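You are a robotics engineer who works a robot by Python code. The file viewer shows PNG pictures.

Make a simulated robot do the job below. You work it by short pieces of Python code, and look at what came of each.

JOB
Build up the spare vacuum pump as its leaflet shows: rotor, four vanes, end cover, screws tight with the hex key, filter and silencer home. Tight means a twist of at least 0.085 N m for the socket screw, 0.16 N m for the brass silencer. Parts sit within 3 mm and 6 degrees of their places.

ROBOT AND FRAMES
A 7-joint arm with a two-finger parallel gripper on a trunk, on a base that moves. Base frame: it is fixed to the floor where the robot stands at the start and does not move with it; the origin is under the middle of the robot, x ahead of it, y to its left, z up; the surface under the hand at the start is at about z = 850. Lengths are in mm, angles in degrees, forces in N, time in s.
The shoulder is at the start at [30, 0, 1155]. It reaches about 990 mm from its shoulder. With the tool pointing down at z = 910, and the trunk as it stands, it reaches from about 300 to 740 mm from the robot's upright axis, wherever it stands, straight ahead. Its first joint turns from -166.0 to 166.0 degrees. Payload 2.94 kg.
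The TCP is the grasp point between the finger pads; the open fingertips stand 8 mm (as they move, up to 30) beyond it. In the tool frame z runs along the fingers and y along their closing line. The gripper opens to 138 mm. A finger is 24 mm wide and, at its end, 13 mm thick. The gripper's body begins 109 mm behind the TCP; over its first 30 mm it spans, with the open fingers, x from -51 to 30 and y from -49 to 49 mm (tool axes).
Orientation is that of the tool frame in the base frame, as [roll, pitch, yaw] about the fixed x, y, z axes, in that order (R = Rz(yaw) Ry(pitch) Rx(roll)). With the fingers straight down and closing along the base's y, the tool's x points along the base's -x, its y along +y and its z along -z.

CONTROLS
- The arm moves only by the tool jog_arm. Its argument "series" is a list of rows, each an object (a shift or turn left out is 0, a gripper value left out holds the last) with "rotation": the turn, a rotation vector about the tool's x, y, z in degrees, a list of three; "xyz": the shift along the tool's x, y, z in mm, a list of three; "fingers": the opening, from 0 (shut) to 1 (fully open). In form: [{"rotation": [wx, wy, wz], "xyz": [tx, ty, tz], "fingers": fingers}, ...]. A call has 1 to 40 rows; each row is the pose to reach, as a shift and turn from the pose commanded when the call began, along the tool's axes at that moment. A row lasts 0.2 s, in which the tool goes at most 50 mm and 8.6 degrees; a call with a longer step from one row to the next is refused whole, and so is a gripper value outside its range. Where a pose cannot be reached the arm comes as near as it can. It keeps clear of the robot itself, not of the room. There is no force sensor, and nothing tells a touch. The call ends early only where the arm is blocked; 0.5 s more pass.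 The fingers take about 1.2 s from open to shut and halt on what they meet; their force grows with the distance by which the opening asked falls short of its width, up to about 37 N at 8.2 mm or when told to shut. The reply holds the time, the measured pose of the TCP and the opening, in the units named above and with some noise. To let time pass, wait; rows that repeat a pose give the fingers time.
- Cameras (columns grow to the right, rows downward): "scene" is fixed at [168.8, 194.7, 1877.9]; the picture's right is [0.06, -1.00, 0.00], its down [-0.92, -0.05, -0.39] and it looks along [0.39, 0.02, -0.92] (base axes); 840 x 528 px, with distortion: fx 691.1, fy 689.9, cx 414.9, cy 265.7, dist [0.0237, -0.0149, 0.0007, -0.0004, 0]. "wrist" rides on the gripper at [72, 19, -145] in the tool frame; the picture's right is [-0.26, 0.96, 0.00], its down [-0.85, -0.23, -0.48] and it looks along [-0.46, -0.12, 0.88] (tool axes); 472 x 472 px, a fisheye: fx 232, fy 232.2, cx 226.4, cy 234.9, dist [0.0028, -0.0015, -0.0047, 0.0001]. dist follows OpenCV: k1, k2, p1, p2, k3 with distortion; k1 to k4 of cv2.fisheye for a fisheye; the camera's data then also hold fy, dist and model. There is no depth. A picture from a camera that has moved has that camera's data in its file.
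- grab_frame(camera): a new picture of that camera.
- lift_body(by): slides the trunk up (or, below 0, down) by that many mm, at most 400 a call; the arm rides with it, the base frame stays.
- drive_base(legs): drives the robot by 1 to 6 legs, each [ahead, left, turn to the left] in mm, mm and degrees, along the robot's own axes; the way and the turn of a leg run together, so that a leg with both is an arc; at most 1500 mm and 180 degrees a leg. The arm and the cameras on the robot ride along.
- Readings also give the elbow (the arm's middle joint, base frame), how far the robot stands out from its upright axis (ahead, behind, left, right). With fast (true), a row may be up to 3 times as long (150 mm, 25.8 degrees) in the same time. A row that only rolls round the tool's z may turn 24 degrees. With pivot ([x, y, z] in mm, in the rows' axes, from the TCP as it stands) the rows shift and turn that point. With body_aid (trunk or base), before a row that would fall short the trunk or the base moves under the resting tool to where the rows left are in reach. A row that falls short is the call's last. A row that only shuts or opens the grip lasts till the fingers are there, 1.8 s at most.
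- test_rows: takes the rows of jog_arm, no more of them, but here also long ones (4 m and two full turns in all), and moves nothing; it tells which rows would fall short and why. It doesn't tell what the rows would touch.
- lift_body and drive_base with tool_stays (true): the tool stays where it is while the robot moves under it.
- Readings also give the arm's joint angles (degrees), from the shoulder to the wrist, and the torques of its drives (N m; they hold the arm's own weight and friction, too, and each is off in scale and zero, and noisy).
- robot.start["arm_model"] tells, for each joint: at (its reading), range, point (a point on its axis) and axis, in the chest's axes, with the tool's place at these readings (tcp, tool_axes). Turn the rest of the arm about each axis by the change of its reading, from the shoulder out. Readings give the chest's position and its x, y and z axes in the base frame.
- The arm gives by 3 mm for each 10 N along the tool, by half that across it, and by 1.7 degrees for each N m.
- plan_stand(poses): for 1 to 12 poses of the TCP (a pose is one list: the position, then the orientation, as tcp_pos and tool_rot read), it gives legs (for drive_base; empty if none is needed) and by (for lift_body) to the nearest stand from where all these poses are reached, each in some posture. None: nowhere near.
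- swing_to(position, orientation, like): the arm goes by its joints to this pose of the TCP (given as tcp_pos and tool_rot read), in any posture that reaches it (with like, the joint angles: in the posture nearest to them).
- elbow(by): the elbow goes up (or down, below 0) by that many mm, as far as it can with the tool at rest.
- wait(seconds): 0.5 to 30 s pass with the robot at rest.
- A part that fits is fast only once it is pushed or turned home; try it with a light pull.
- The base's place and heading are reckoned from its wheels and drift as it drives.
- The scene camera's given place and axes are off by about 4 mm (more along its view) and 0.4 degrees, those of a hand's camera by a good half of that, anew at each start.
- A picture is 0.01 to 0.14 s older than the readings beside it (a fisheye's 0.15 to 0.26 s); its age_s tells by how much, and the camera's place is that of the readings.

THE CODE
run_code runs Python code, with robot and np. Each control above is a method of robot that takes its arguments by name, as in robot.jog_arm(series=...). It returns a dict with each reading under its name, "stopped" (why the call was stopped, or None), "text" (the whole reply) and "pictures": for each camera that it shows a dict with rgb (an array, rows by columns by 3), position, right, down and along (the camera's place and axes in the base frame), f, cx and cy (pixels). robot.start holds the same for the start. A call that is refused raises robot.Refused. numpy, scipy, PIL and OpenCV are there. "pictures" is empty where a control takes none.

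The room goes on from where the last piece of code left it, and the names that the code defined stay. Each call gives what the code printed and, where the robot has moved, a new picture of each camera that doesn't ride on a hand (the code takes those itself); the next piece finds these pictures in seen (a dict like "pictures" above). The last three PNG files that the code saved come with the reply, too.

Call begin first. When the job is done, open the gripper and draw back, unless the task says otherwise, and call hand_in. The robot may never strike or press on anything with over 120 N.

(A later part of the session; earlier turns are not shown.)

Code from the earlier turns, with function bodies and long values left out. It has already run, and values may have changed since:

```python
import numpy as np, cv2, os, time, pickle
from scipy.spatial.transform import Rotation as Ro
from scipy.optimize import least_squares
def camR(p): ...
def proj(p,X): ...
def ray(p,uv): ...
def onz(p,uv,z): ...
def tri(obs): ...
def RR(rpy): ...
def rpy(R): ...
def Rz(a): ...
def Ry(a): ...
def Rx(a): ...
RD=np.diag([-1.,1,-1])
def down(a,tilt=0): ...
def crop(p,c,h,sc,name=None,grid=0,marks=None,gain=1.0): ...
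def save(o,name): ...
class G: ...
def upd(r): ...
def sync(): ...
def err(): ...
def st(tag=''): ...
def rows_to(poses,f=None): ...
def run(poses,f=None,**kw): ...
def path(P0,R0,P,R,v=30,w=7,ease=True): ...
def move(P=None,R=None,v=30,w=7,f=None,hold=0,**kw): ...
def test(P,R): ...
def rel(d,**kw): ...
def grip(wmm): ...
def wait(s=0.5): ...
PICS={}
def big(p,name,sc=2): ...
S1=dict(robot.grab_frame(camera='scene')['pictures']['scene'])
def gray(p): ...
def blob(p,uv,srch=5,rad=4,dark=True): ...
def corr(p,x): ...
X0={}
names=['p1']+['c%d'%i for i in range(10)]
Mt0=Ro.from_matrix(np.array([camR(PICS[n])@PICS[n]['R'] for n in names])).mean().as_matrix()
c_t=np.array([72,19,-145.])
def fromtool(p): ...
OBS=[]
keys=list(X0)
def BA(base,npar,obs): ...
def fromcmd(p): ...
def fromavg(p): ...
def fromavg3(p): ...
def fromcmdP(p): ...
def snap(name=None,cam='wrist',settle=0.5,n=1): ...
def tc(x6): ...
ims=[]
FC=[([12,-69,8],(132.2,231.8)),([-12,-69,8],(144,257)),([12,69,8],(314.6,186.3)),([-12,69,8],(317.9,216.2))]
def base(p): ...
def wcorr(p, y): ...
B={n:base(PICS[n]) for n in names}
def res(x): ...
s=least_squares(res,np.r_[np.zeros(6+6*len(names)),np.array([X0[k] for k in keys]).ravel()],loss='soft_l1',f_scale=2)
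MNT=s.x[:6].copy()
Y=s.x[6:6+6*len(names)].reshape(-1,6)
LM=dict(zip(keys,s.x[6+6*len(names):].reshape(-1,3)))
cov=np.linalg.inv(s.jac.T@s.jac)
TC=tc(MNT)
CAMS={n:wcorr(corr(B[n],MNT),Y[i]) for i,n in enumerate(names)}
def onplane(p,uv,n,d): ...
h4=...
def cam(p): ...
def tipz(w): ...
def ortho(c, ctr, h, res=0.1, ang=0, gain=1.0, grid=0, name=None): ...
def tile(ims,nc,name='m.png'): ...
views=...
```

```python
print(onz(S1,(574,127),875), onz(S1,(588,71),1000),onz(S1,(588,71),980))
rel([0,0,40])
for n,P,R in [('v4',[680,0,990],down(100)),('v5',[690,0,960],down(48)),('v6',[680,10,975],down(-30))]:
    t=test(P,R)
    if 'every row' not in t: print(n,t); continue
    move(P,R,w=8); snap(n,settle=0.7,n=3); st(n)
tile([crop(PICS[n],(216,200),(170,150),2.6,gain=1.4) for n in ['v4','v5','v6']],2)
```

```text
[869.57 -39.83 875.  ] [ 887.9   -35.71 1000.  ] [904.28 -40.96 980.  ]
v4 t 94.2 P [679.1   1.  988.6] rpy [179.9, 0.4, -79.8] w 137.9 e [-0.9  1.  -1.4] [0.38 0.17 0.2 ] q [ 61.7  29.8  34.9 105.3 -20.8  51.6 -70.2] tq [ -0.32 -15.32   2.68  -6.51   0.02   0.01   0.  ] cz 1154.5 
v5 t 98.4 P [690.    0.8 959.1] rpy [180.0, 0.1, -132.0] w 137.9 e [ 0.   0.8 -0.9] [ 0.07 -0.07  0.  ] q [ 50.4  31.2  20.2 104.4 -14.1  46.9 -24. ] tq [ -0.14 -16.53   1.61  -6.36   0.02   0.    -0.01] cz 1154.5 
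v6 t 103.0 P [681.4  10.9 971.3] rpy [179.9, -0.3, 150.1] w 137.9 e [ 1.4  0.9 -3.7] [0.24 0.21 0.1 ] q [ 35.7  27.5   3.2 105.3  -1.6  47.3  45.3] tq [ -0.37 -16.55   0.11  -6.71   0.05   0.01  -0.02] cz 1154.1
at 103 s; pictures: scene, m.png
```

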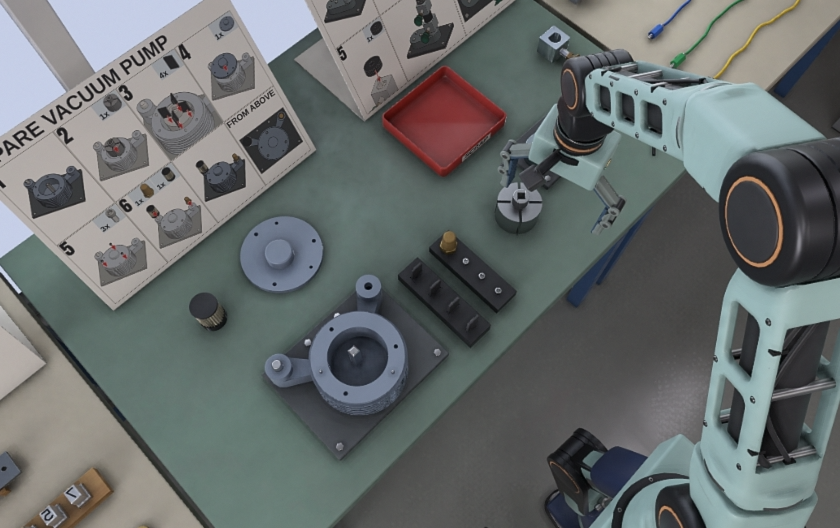

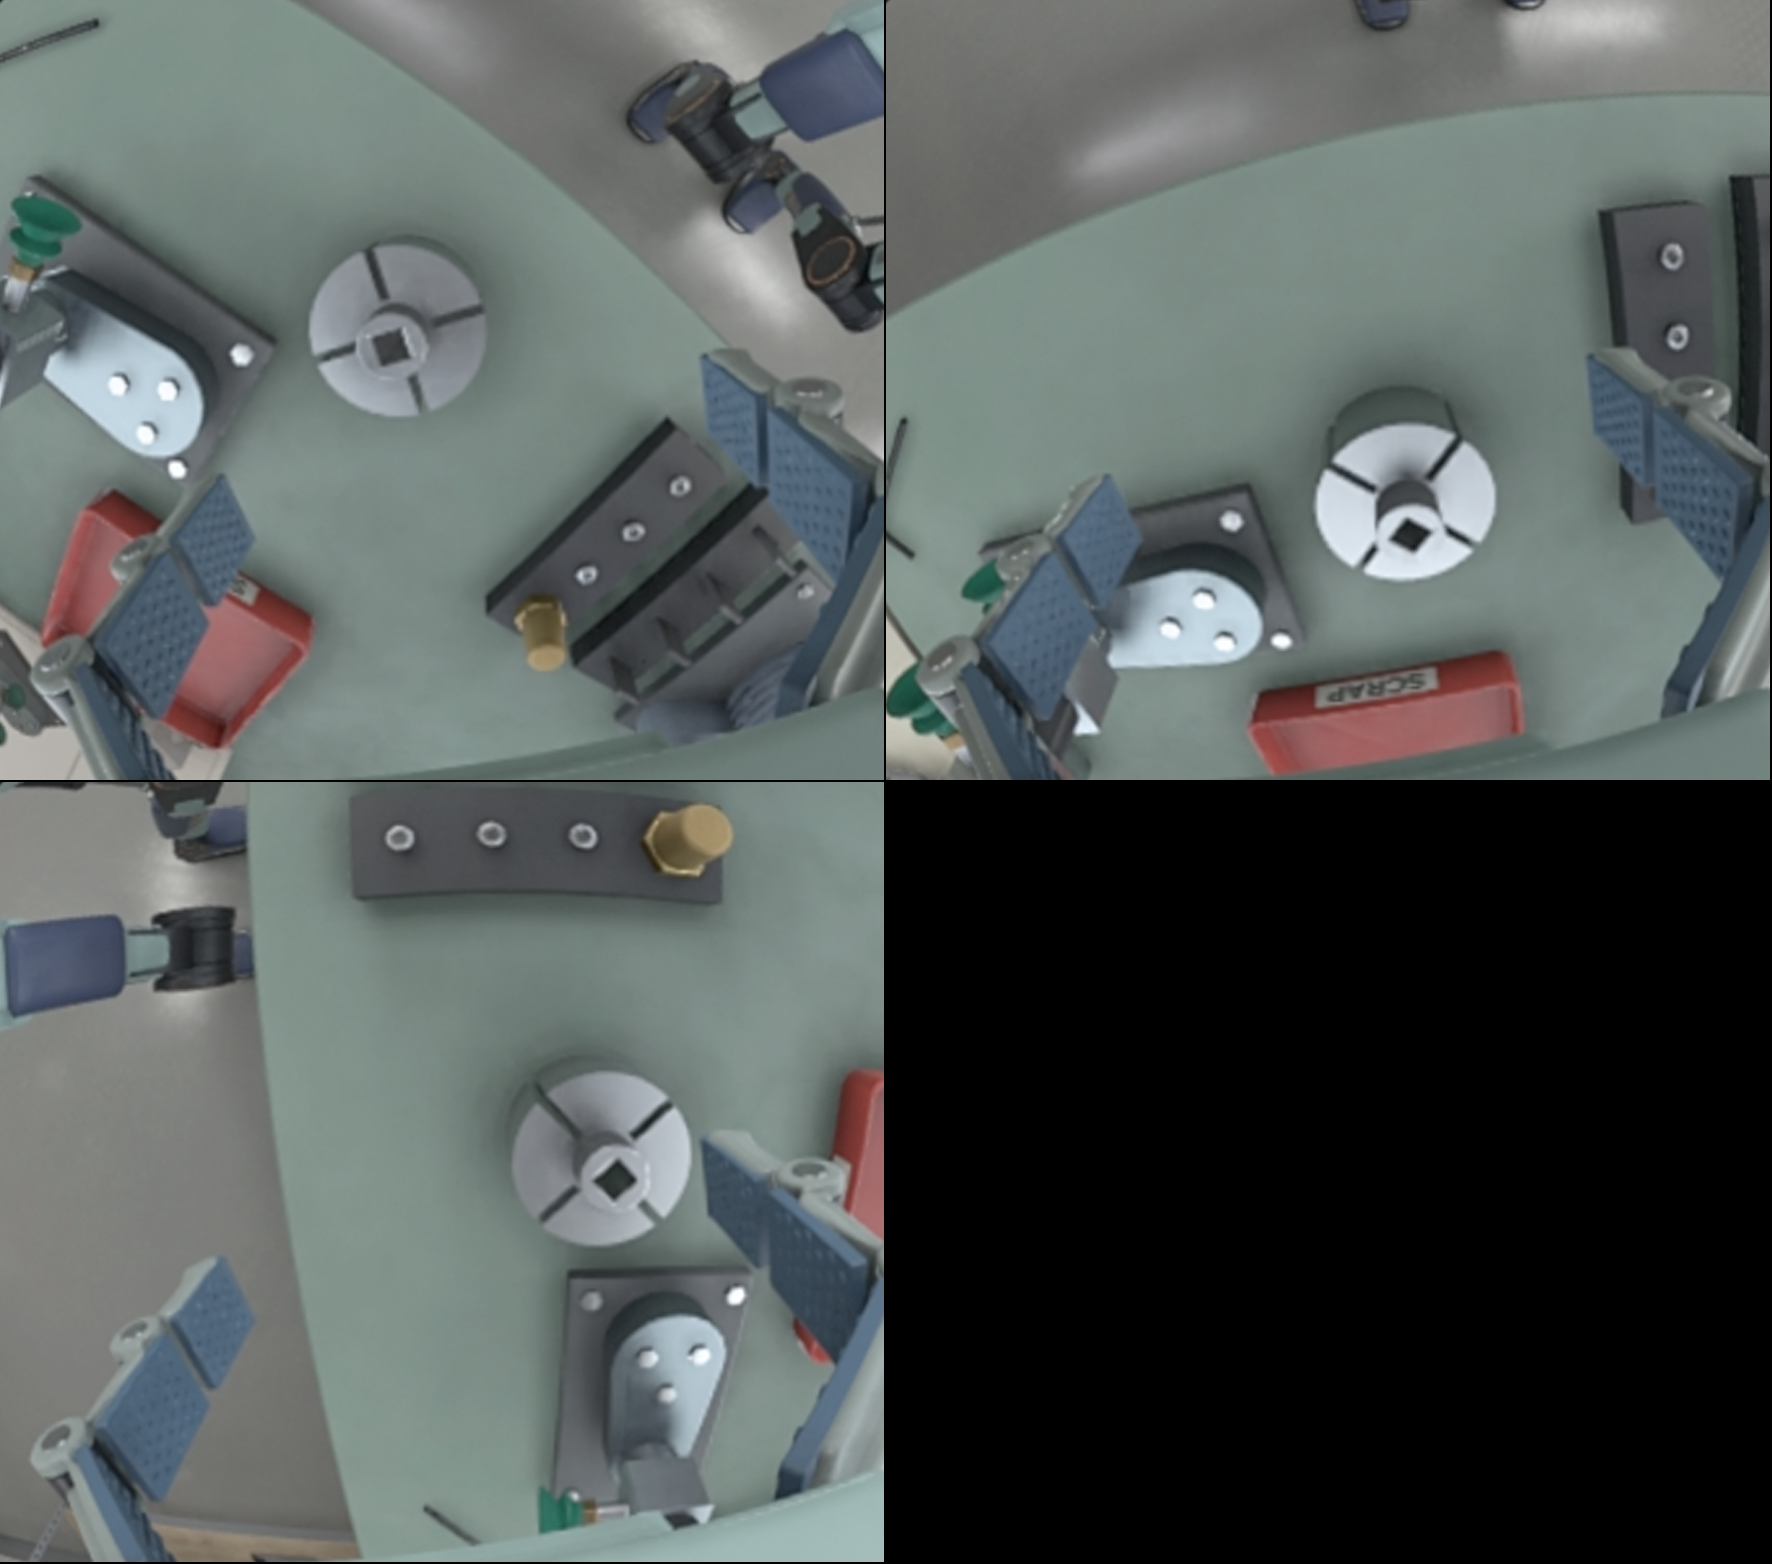

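```python
S2=seen['scene']
tile([crop(S1,(540,190),(90,80),5,grid=20),crop(S2,(540,190),(90,80),5,grid=20)],2,'a.png')
tile([ortho(cam(PICS[n]),[700,20,895],110,res=0.4,ang=-90,grid=20) for n in ['v2','v4','v5','v6']]+[ortho(S1,[700,20,895],110,res=0.4,ang=-90,grid=20),ortho(S2,[700,20,895],110,res=0.4,ang=-90,grid=20)],3)
```

```text
at 103 s; pictures: a.png, m.png
```

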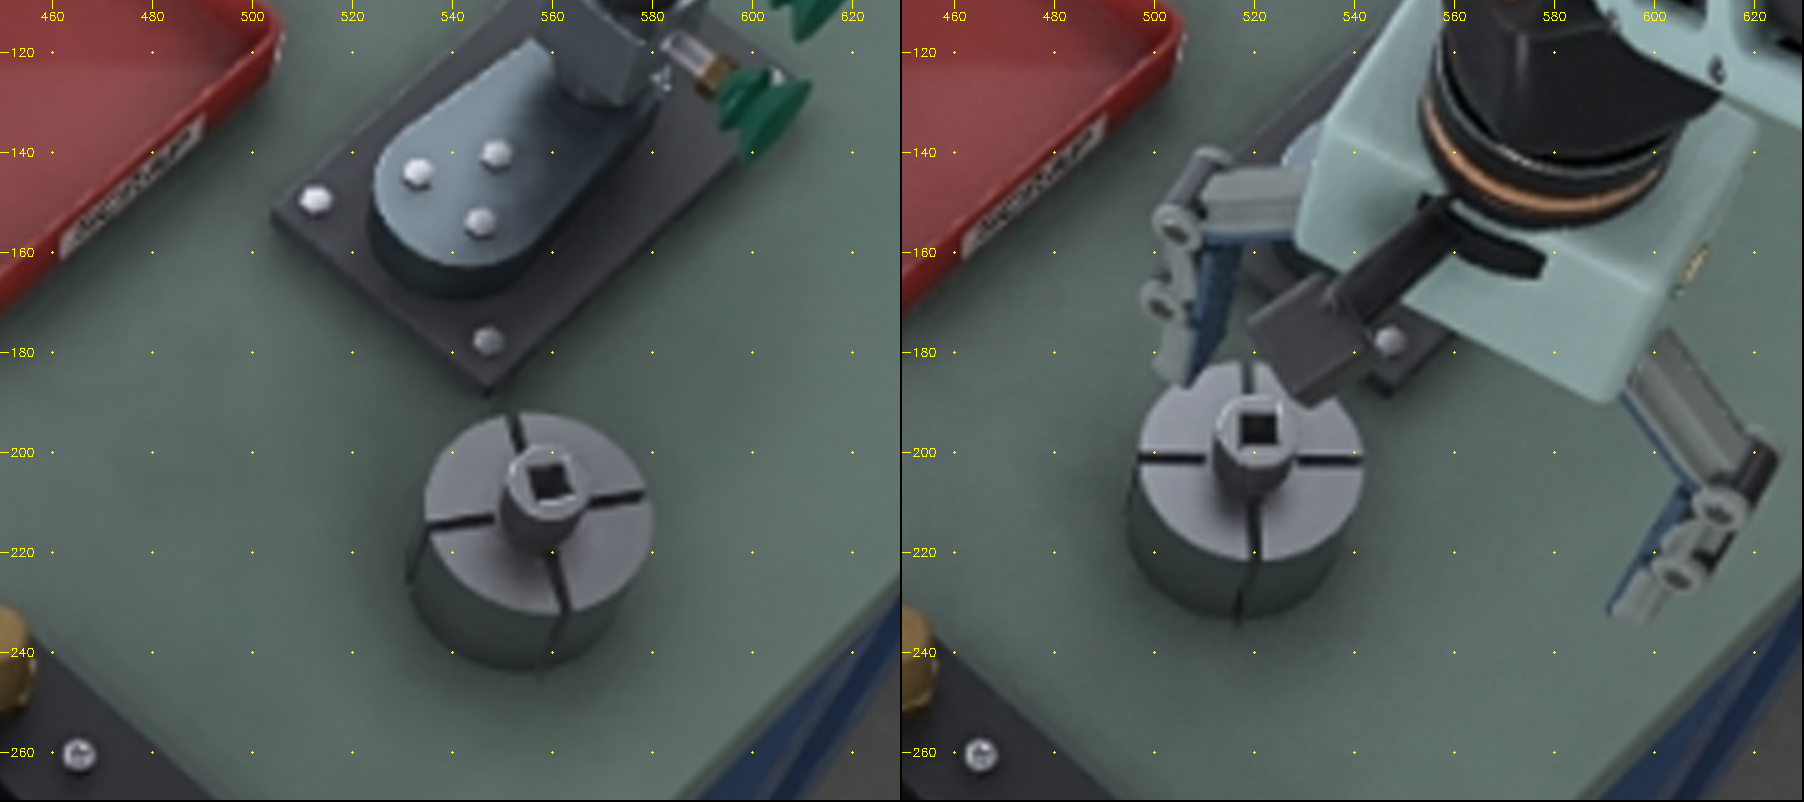

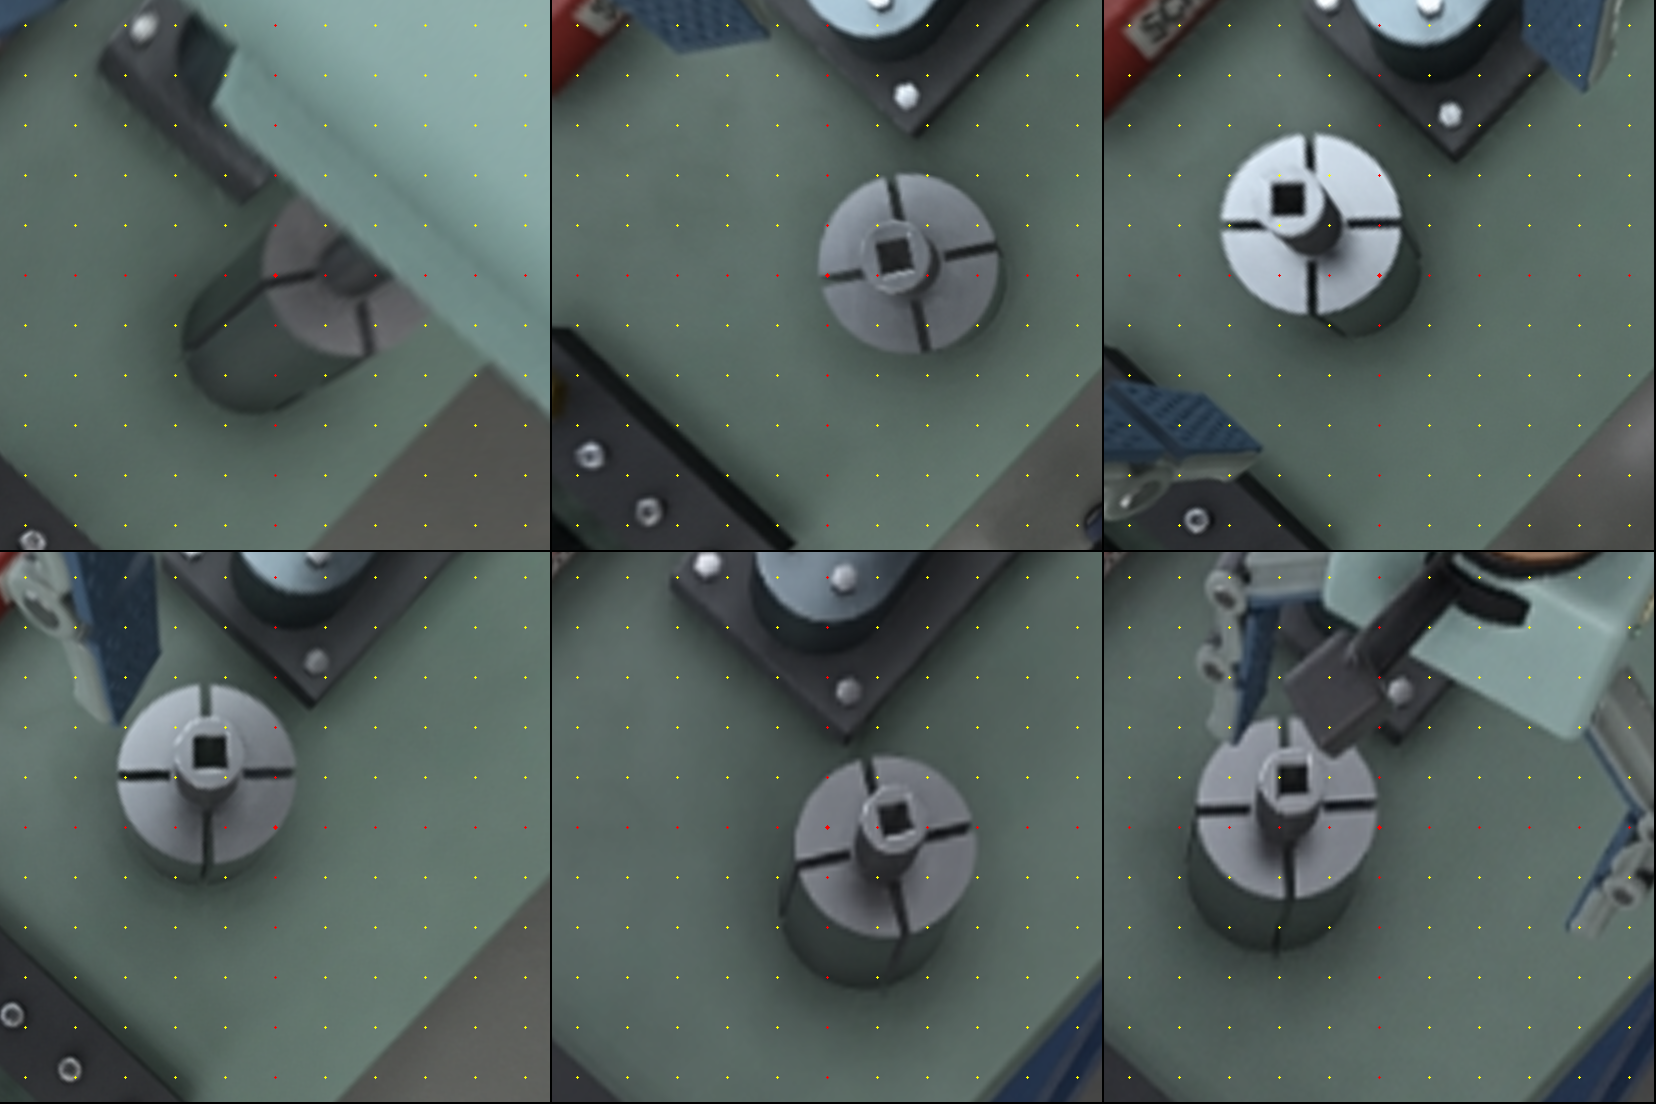

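```python
h5=r'''
from scipy.ndimage import map_coordinates, gaussian_filter1d
def samp(c,X):
    uv=proj(c,X.reshape(-1,3)); im=c['rgb'].astype(float)
    if '_co' not in c:
        from scipy.ndimage import spline_filter
        c['_co']=[spline_filter(im[...,k]) for k in range(3)]
    return np.stack([map_coordinates(c['_co'][k],[uv[:,1],uv[:,0]],order=3,prefilter=False) for k in range(3)],-1).reshape(X.shape[:-1]+(3,))
def edges(c,X,N,rng=2.0,pol=0,thr=6,step=0.05,sm=0.25,ch=None):
    # pol +1: brighter along N, -1: darker along N, 0: any colour change
    ts=np.arange(-rng,rng+1e-6,step); V=samp(c,X[:,None,:]+ts[None,:,None]*N[:,None,:])
    D=gaussian_filter1d(V,sm/step,axis=1,order=1,mode='nearest')/step
    if ch is not None: m=pol*(D@np.array(ch,float))
    else: m=np.linalg.norm(D,axis=2)/np.sqrt(3) if pol==0 else pol*D.mean(2)
    i=m.argmax(1); ok=(i>2)&(i<len(ts)-3)&(m.max(1)>thr)
    return X+ts[i][:,None]*N,ok,m.max(1)
def circ(ctr,r,a):
    a=np.radians(a); N=np.c_[np.cos(a),np.sin(a),0*a]; return np.array(ctr,float)+r*N,N
def fitcirc(cs,ctr,r,angs=None,rng=2.0,pol=0,thr=6,fixz=False,fixr=False,it=3,verbose=True,ch=None):
    x=np.r_[ctr,r].astype(float)
    if angs is None: angs=np.arange(0,360,4.)
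    AL=angs if isinstance(angs,list) else [angs]*len(cs)
    free=[0,1]+([] if fixz else [2])+([] if fixr else [3])
    for k in range(it):
        O=[]
        for c,a in zip(cs,AL):
            X,N=circ(x[:3],x[3],a); E,ok,_=edges(c,X,N,rng if k==0 else min(rng,1.5),pol,thr,ch=ch); O.append((c['position'],(E-c['position'])[ok]))
        def res(y):
            z=x.copy(); z[free]=y; out=[]
            for o,d in O:
                Q=o+d*((z[2]-o[2])/d[:,2])[:,None]; out.append(np.hypot(Q[:,0]-z[0],Q[:,1]-z[1])-z[3])
            return np.concatenate(out)
        s=least_squares(res,x[free],loss='cauchy',f_scale=0.15); x[free]=s.x
    if verbose: print('circle',x,'n',len(s.fun),'med',np.median(np.abs(s.fun)).round(3))
    return x
def fitrect(cs,ctr,hx,hy,ang,rng=1.5,pol=0,thr=6,fixz=False,square=False,fixs=False,sides=None,frac=0.7,it=3,verbose=True):
    x=np.r_[ctr,hx,hy,ang].astype(float); free=[0,1]+([] if fixz else [2])+([] if fixs else ([3] if square else [3,4]))+[5]
    SL=sides if sides is not None else [[0,1,2,3]]*len(cs)
    for k in range(it):
        O=[]
        for c,sd in zip(cs,SL):
            for j in sd:
                Rm=Rz(x[5]+90*j); h,l=(x[3],x[4]) if j%2==0 else (x[4],x[3]); t=np.linspace(-l*frac,l*frac,max(5,int(l*2)))
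                X=x[:3]+np.c_[h+0*t,t,0*t]@Rm.T; N=np.tile(Rm[:,0],(len(t),1)); E,ok,_=edges(c,X,N,rng,pol,thr)
                O.append((c['position'],(E-c['position'])[ok],j))
        def res(y):
            z=x.copy(); z[free]=y; out=[]
            if square: z[4]=z[3]
            for o,d,j in O:
                Q=o+d*((z[2]-o[2])/d[:,2])[:,None]; out.append((Q-z[:3])@Rz(z[5]+90*j)[:,0]-z[3+j%2])
            return np.concatenate(out)
        s=least_squares(res,x[free],loss='cauchy',f_scale=0.15); x[free]=s.x
        if square: x[4]=x[3]
    if verbose: print('rect',x,'n',len(s.fun),'med',np.median(np.abs(s.fun)).round(3))
    return x
'''
open('h5.py','w').write(h5); exec(h5)
cs=[cam(PICS[n]) for n in ['v5','v6']]
rb=fitcirc(cs,[720,47,895],36,rng=3)
print(tri([(cs[0],((1411-886)/2.6+46,535/2.6+50)),(cs[1],(615/2.6+46,(1181-782)/2.6+50))]))
CC=[CAMS[n] for n in names]
bore=fitcirc(CC,[445.4,286.7,934.55],42,rng=4,pol=1)
outer=fitcirc(CC,[445.4,286.7,934.55],66,rng=4)
print(np.mean([LM[k] for k in ['hA','hB','hC']],0))
print(tri([(CAMS['c0'],(211,218.5)),(CAMS['c2'],(1157/2-400+36,324/2+20)),(CAMS['c6'],(420/2+36,(1084-720)/2+20))]))
```

```text
circle [721.01  47.45 894.72  35.87] n 175 med 0.241
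(array([720.32,  47.46, 916.57]), [[-0.4, 0.6], [-0.5, -0.6]])
circle [445.37 286.65 934.7   42.58] n 990 med 0.101
circle [445.35 286.73 934.75  65.76] n 989 med 0.153
[445.37 286.69 934.55]
(array([449.74, 291.43, 944.91]), [[-0.0, 0.2], [-0.3, -0.4], [-0.6, 0.1]])
at 103 s; pictures: none, as the robot has not moved
```

```python
HC=np.array([445.37,286.69,934.55])
tile([ortho(CAMS[n],[449.7,291.4,944.9],16,res=0.08,grid=5) for n in ['c0','c1','c2','c4','c5','c6']]+[ortho(c,[720.6,47.5,916.6],20,res=0.1,grid=5) for c in cs],4)
tile([ortho(CAMS[n],HC,75,res=0.2,grid=10) for n in ['c0','c2']]+[ortho(c,[721,47.5,894.7],45,res=0.12,grid=5) for c in cs],2,'a.png')
```

```text
at 103 s; pictures: m.png, a.png
```

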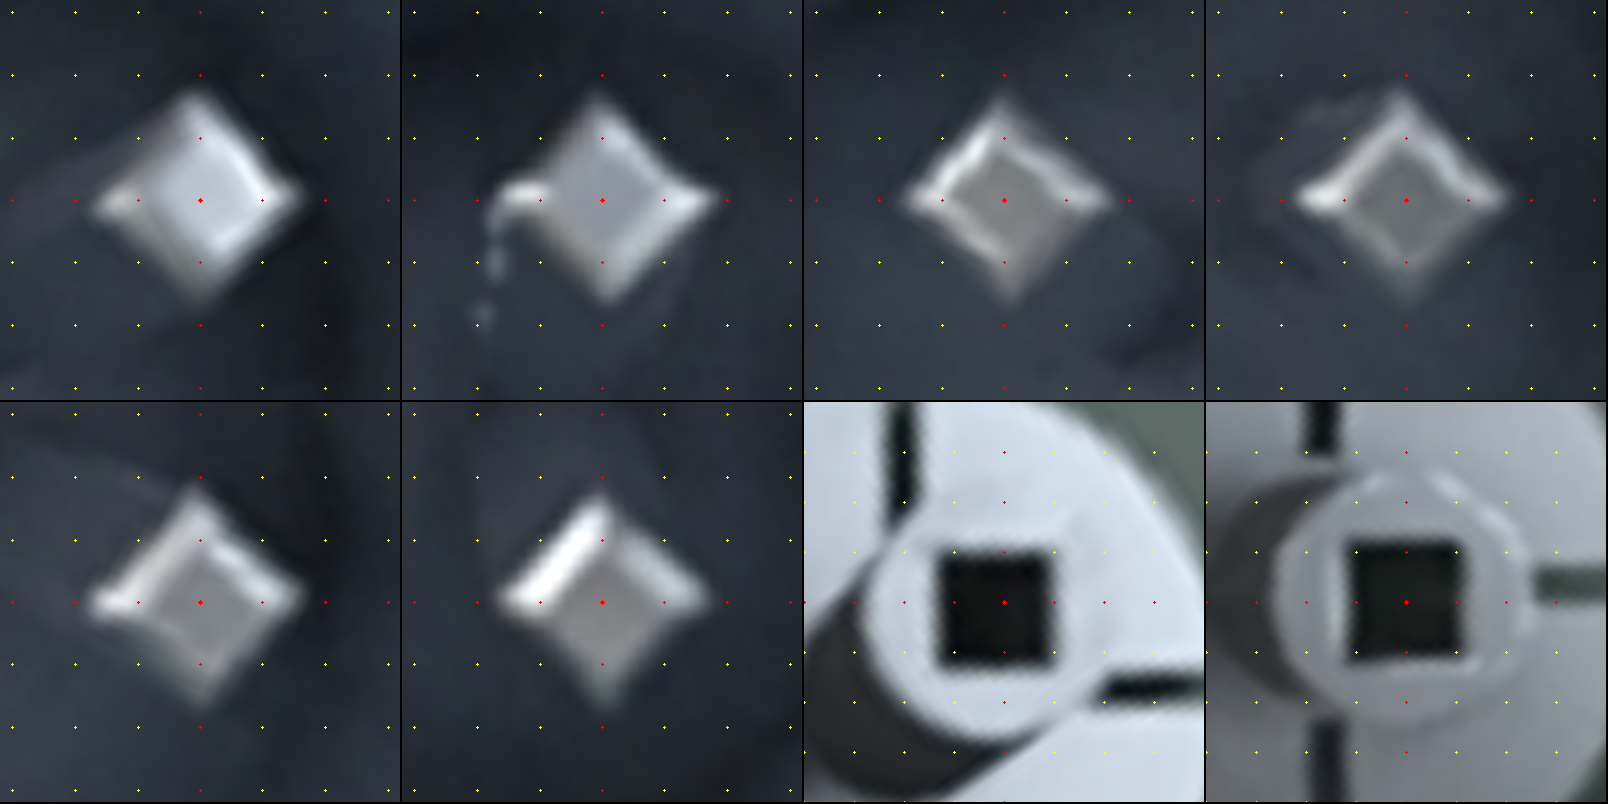

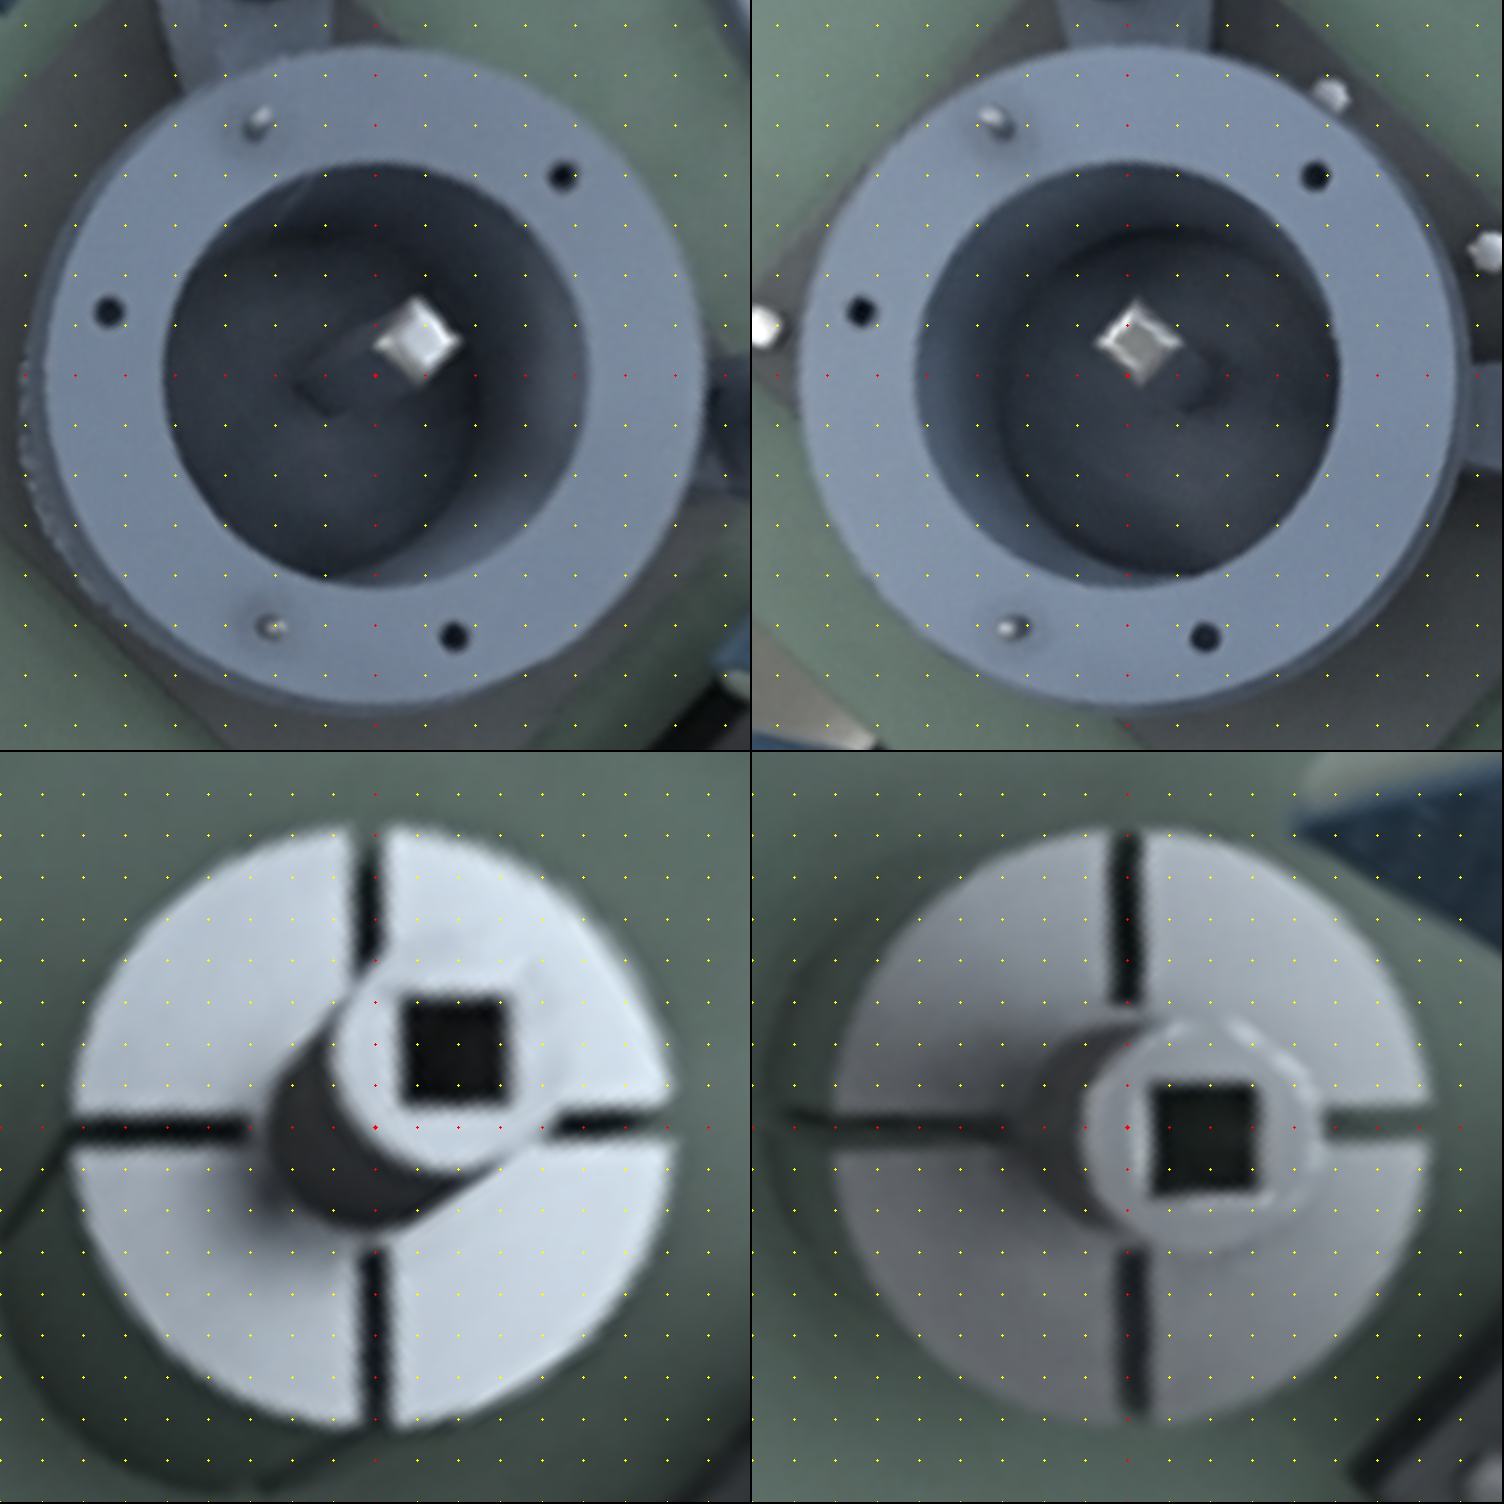

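```python
sh=fitrect([CAMS[n] for n in ['c0','c1','c2','c4','c5','c6','c8','c9']],[449.7,291.4,943],5.7,5.7,47,pol=-1,square=True)
for k in ['hA','hB','hC']: d=LM[k]-HC; print(k,np.hypot(*d[:2]),np.degrees(np.arctan2(d[1],d[0])))
d=sh[:3]-HC; print(np.hypot(*d[:2]),np.degrees(np.arctan2(d[1],d[0])))
for c in cs: fitrect([c],[720.3,47.4,915.5],5.8,5.8,1,pol=1,square=True,fixz=True)
fitrect(cs,[720.3,47.4,916],5.8,5.8,1,pol=1,square=True)
move([720.5,47.5,990],down(2)); grip(60); move([720.5,47.5,965],down(2),v=15)
p=snap('r0',settle=0.7,n=2); st(); c=cam(p)
fitcirc([c],[720.5,47.5,894.7],35.9,fixz=True)
fitrect([c],[720.3,47.4,916],5.8,5.8,1,pol=1,square=True,fixz=True)
big(p,'w.png')
```

```text
rect [449.96 291.77 943.84   5.52   5.52  46.72] n 352 med 0.252
hA 54.744914161991026 -73.38615295813717
hB 54.71902950054011 166.65712510965446
hC 54.76418175731215 46.65090170815284
6.845888076203441 47.93058345161516
rect [720.19  47.22 915.5    5.93   5.93   0.73] n 44 med 0.094
rect [720.99  47.7  915.5    5.96   5.96   0.29] n 44 med 0.067
rect [720.8   47.62 914.61   6.03   6.03   1.49] n 96 med 0.108
 t 108.1 P [721.1  48.8 964.7] rpy [180.0, -0.2, -177.9] w 60.1 e [ 0.6  1.3 -0.3] [-0.01  0.2   0.1 ] q [38.4 35.1 11.3 94.6 -8.3 51.3 21.2] tq [ -0.5  -18.25   0.8   -6.92   0.03   0.03  -0.01] cz 1154.4 
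circle [720.59  47.87 894.7   35.75] n 82 med 0.11
rect [720.11  48.26 916.     5.85   5.85  -0.3 ] n 44 med 0.154
at 108 s; pictures: scene, w.png
```

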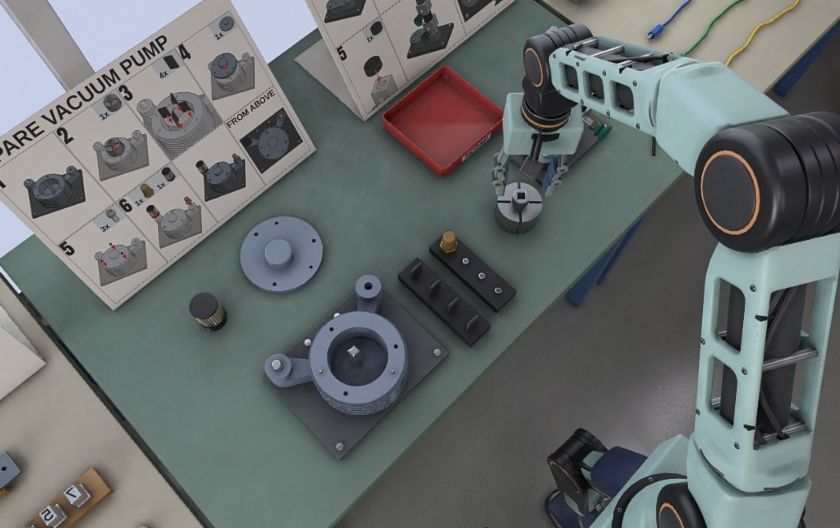

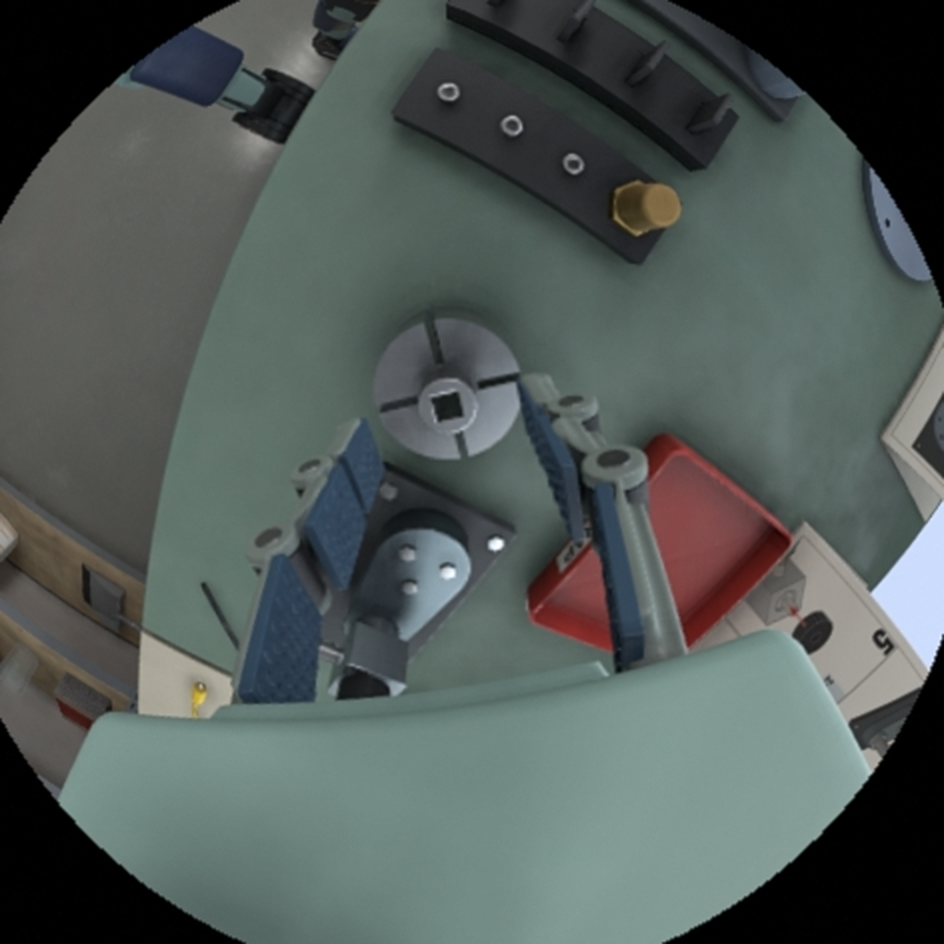

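```python
grip(45); move([720.6,47.6,929],down(2),v=8)
p=snap('r1',settle=0.7,n=2); st(); c=cam(p)
a=np.r_[np.arange(120,240,3.),np.arange(-40,40,3.)]
fitcirc([c],[720.5,47.5,894.7],35.8,angs=a,fixz=True)
fitrect([c],[720.3,47.4,915],5.9,5.9,1,pol=1,square=True,fixz=True)
grip(0); st()
p=snap('r2',settle=0.7,n=2); st(); c=cam(p)
fitcirc([c],[720.5,47.5,894.7],35.8,angs=a,fixz=True)
fitrect([c],[720.3,47.4,915],5.9,5.9,1,pol=1,square=True,fixz=True)
tile([crop(PICS[n],(222,215),80,5,gain=1.3) for n in ['r1','r2']],2)
```

```text
t 111.7 P [721.1  49.  926.7] rpy [180.0, -0.2, -177.9] w 44.7 e [ 0.5  1.4 -2.3] [-0.01  0.2   0.1 ] q [37.8 38.6 10.4 95.7 -8.9 46.7 21.6] tq [ -0.22 -18.64   0.95  -6.66   0.04   0.02  -0.03] cz 1154.4 
circle [721.18  48.09 894.7   35.88] n 59 med 0.105
rect [720.93  48.51 915.     5.96   5.96   1.76] n 44 med 0.101
 t 112.5 P [721.1  48.9 926.7] rpy [180.0, -0.2, -177.9] w 26.0 e [ 0.5  1.3 -2.3] [-0.01  0.2   0.1 ] q [37.8 38.6 10.4 95.7 -8.9 46.7 21.6] tq [ -0.46 -19.04   0.84  -6.57   0.01   0.01   0.03] cz 1154.4 
 t 113.7 P [721.1  48.9 926.7] rpy [-179.9, -0.2, -177.9] w 26.0 e [ 0.5  1.3 -2.3] [-0.11  0.2   0.1 ] q [37.7 38.6 10.4 95.7 -8.9 46.7 21.6] tq [ -0.24 -18.85   1.34  -6.74   0.06   0.05  -0.09] cz 1154.4 
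circle [721.17  48.21 894.7   35.88] n 52 med 0.141
rect [720.97  48.52 915.     5.97   5.97   0.99] n 44 med 0.135
at 114 s; pictures: scene, m.png
```

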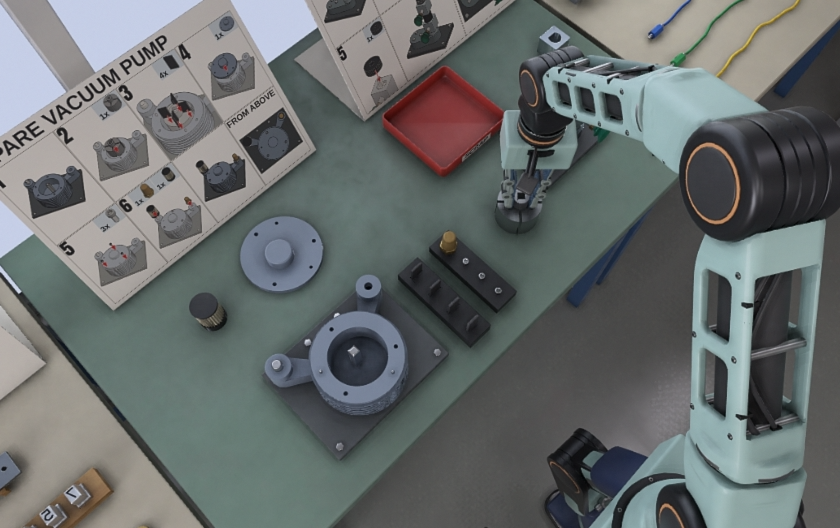

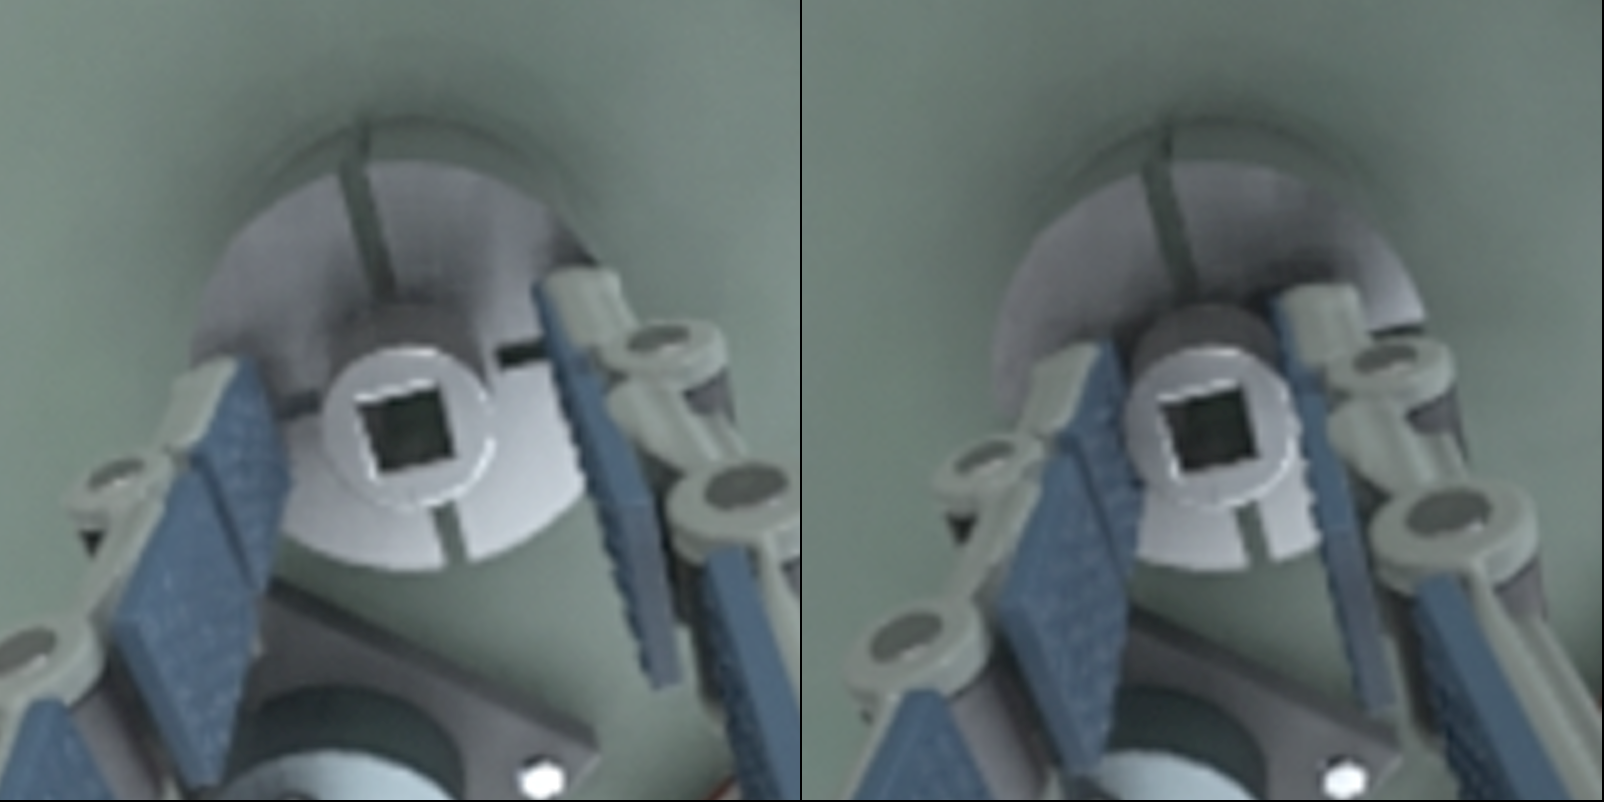

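```python
h6=r'''
def camT(p):
    # camera in the hand frame H: TCP at origin, axes as base axes when the tool is at down(0)
    q=dict(p); q.pop('_co',None); q['position']=RD@TC['position']; q['right'],q['down'],q['along']=camR(TC)@RD.T; return q
def hand_of(c):
    # pose (P, Rh) of the hand frame H given a camera in the base frame
    Rh=camR(c).T@(camR(TC)@RD.T); P=c['position']-Rh@(RD@TC['position']); return P,Rh
def yawtilt(Rh):
    a=np.degrees(np.arctan2(Rh[1,0]-Rh[0,1],Rh[0,0]+Rh[1,1])); return a,np.degrees(Rh[:2,2])
def visible(c,X,mask=None):
    uv=proj(c,X); ok=(uv[:,0]>4)&(uv[:,0]<467)&(uv[:,1]>4)&(np.hypot(uv[:,0]-226.4,uv[:,1]-234.9)<250)&(uv[:,1]<325)
    return ok
def locate(p,pts=None,circs=None,verbose=True,c0=None,srch=3):
    # refine the camera pose of picture p on known dark holes and circles
    c0=cam(p) if c0 is None else c0; y=np.zeros(6)
    pts=PTS if pts is None else pts; circs=CIRCS if circs is None else circs
    for it in range(3):
        c=wcorr(c0,y); c.pop('_co',None); ob=[]; oe=[]
        for X,r_ in pts:
            if not visible(c,X[None])[0]: continue
            rp=r_*232/np.linalg.norm(X-c['position'])
            b=blob(c,proj(c,X)[0],srch=srch if it==0 else 1,rad=int(np.ceil(rp*1.15+1)))
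            if b is not None and b[1]>30 and b[2]<b[1]*0.14 and 0.6<b[3]/rp<1.25: ob.append((X,b[0]))
        for ctr,r_,pol in circs:
            X,N=circ(ctr,r_,np.arange(0,360,3.)); v=visible(c,X); X=X[v];N=N[v]
            if len(X)==0: continue
            E,ok,m=edges(c,X,N,2.5 if it==0 else 1.2,pol,8)
            if ok.sum(): oe.append((ctr,r_,proj(c,E[ok])))
        def res(y):
            c=wcorr(c0,y); r=[y/np.array([1,1,1,.1,.1,.1])]
            r+=[(proj(c,X)[0]-uv)/0.1 for X,uv in ob]
            for ctr,r_,uv in oe:
                Q=np.atleast_2d(onz(c,uv,ctr[2])); r.append((np.hypot(Q[:,0]-ctr[0],Q[:,1]-ctr[1])-r_)/0.35)
            return np.concatenate(r)
        s=least_squares(res,y,loss='cauchy',f_scale=1.5); y=s.x
    c=wcorr(c0,y); c.pop('_co',None); P,Rh=hand_of(c)
    if verbose: print('locate: holes',len(ob),'edge',sum(len(o[2]) for o in oe),'res',np.median(np.abs(s.fun[6:])).round(2) if len(s.fun)>6 else None,'dy',y,'P-Pc',P-p['Pc'],'yaw,tilt',*yawtilt(Rh))
    return c
PTS=[(LM[k],3.0) for k in ['hA','hB','hC']]+[(LM['port'],5.0)]
CIRCS=[(np.array([445.37,286.66,934.6]),42.57,1)]
'''
open('h6.py','w').write(h6); exec(h6)
def rotor_in_hand(p,verbose=True):
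    c=camT(p); a=np.r_[np.arange(115,245,2.),np.arange(-25,25,2.)]
    x=fitcirc([c],[0,0,-33.2],35.85,angs=a,fixr=True,verbose=verbose)
    y=fitrect([c],[x[0],x[1],x[2]+20.3],5.95,5.95,-1,pol=1,square=True,fixz=True,verbose=verbose)
    return x,y
rotor_in_hand(PICS['r2'])
rel([0,0,15],v=5); move([720.6,47.6,1060],v=20); p=snap('r3'); st(); rotor_in_hand(p)
SH=np.array([449.9,291.6,945])
move([SH[0],SH[1],1060],down(48),v=25,w=5); move([SH[0],SH[1],1032],v=8); p=snap('r4',settle=0.7,n=2); st(); rotor_in_hand(p); c=locate(p)
big(p,'w.png')
```

```text
circle [  0.28  -0.01 -33.3   35.85] n 68 med 0.121
rect [  0.06   0.32 -13.     5.96   5.96  -1.21] n 44 med 0.126
 t 118.1 P [ 722.5   48.8 1057.6] rpy [-179.9, -0.3, -177.9] w 26.0 e [ 1.9  1.2 -2.4] [-0.11  0.3   0.1 ] q [38.2 28.  11.1 89.  -5.8 63.7 19.3] tq [ -0.1  -23.42   1.19 -11.61  -0.01   0.     0.01] cz 1154.8 
circle [ -1.87   2.17 -30.47  35.85] n 56 med 0.317
rect [ -1.24   0.68 -10.17   5.83   5.83  -0.88] n 44 med 0.091
 t 125.3 P [ 450.2  292.2 1031.4] rpy [179.5, -0.1, -132.0] w 26.0 e [ 0.3  0.6 -0.6] [ 0.26  0.44 -0.  ] q [ 11.   22.1  28.7 105.9 -12.2  55.   22.1] tq [ -0.29 -19.36   2.49 -10.7    0.05   0.03  -0.01] cz 1154.7 
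circle [  0.28  -0.06 -33.34  35.85] n 71 med 0.142
rect [  0.18  -0.05 -13.04   6.04   6.04  -0.39] n 48 med 0.096
locate: holes 2 edge 71 res 0.42 dy [ 0.21  0.15  0.02 -0.   -0.01 -0.04] P-Pc [-0.07  0.78 -0.21] yaw,tilt 47.947314690081 [ 0.26 -0.19]
at 125 s; pictures: scene, w.png
```

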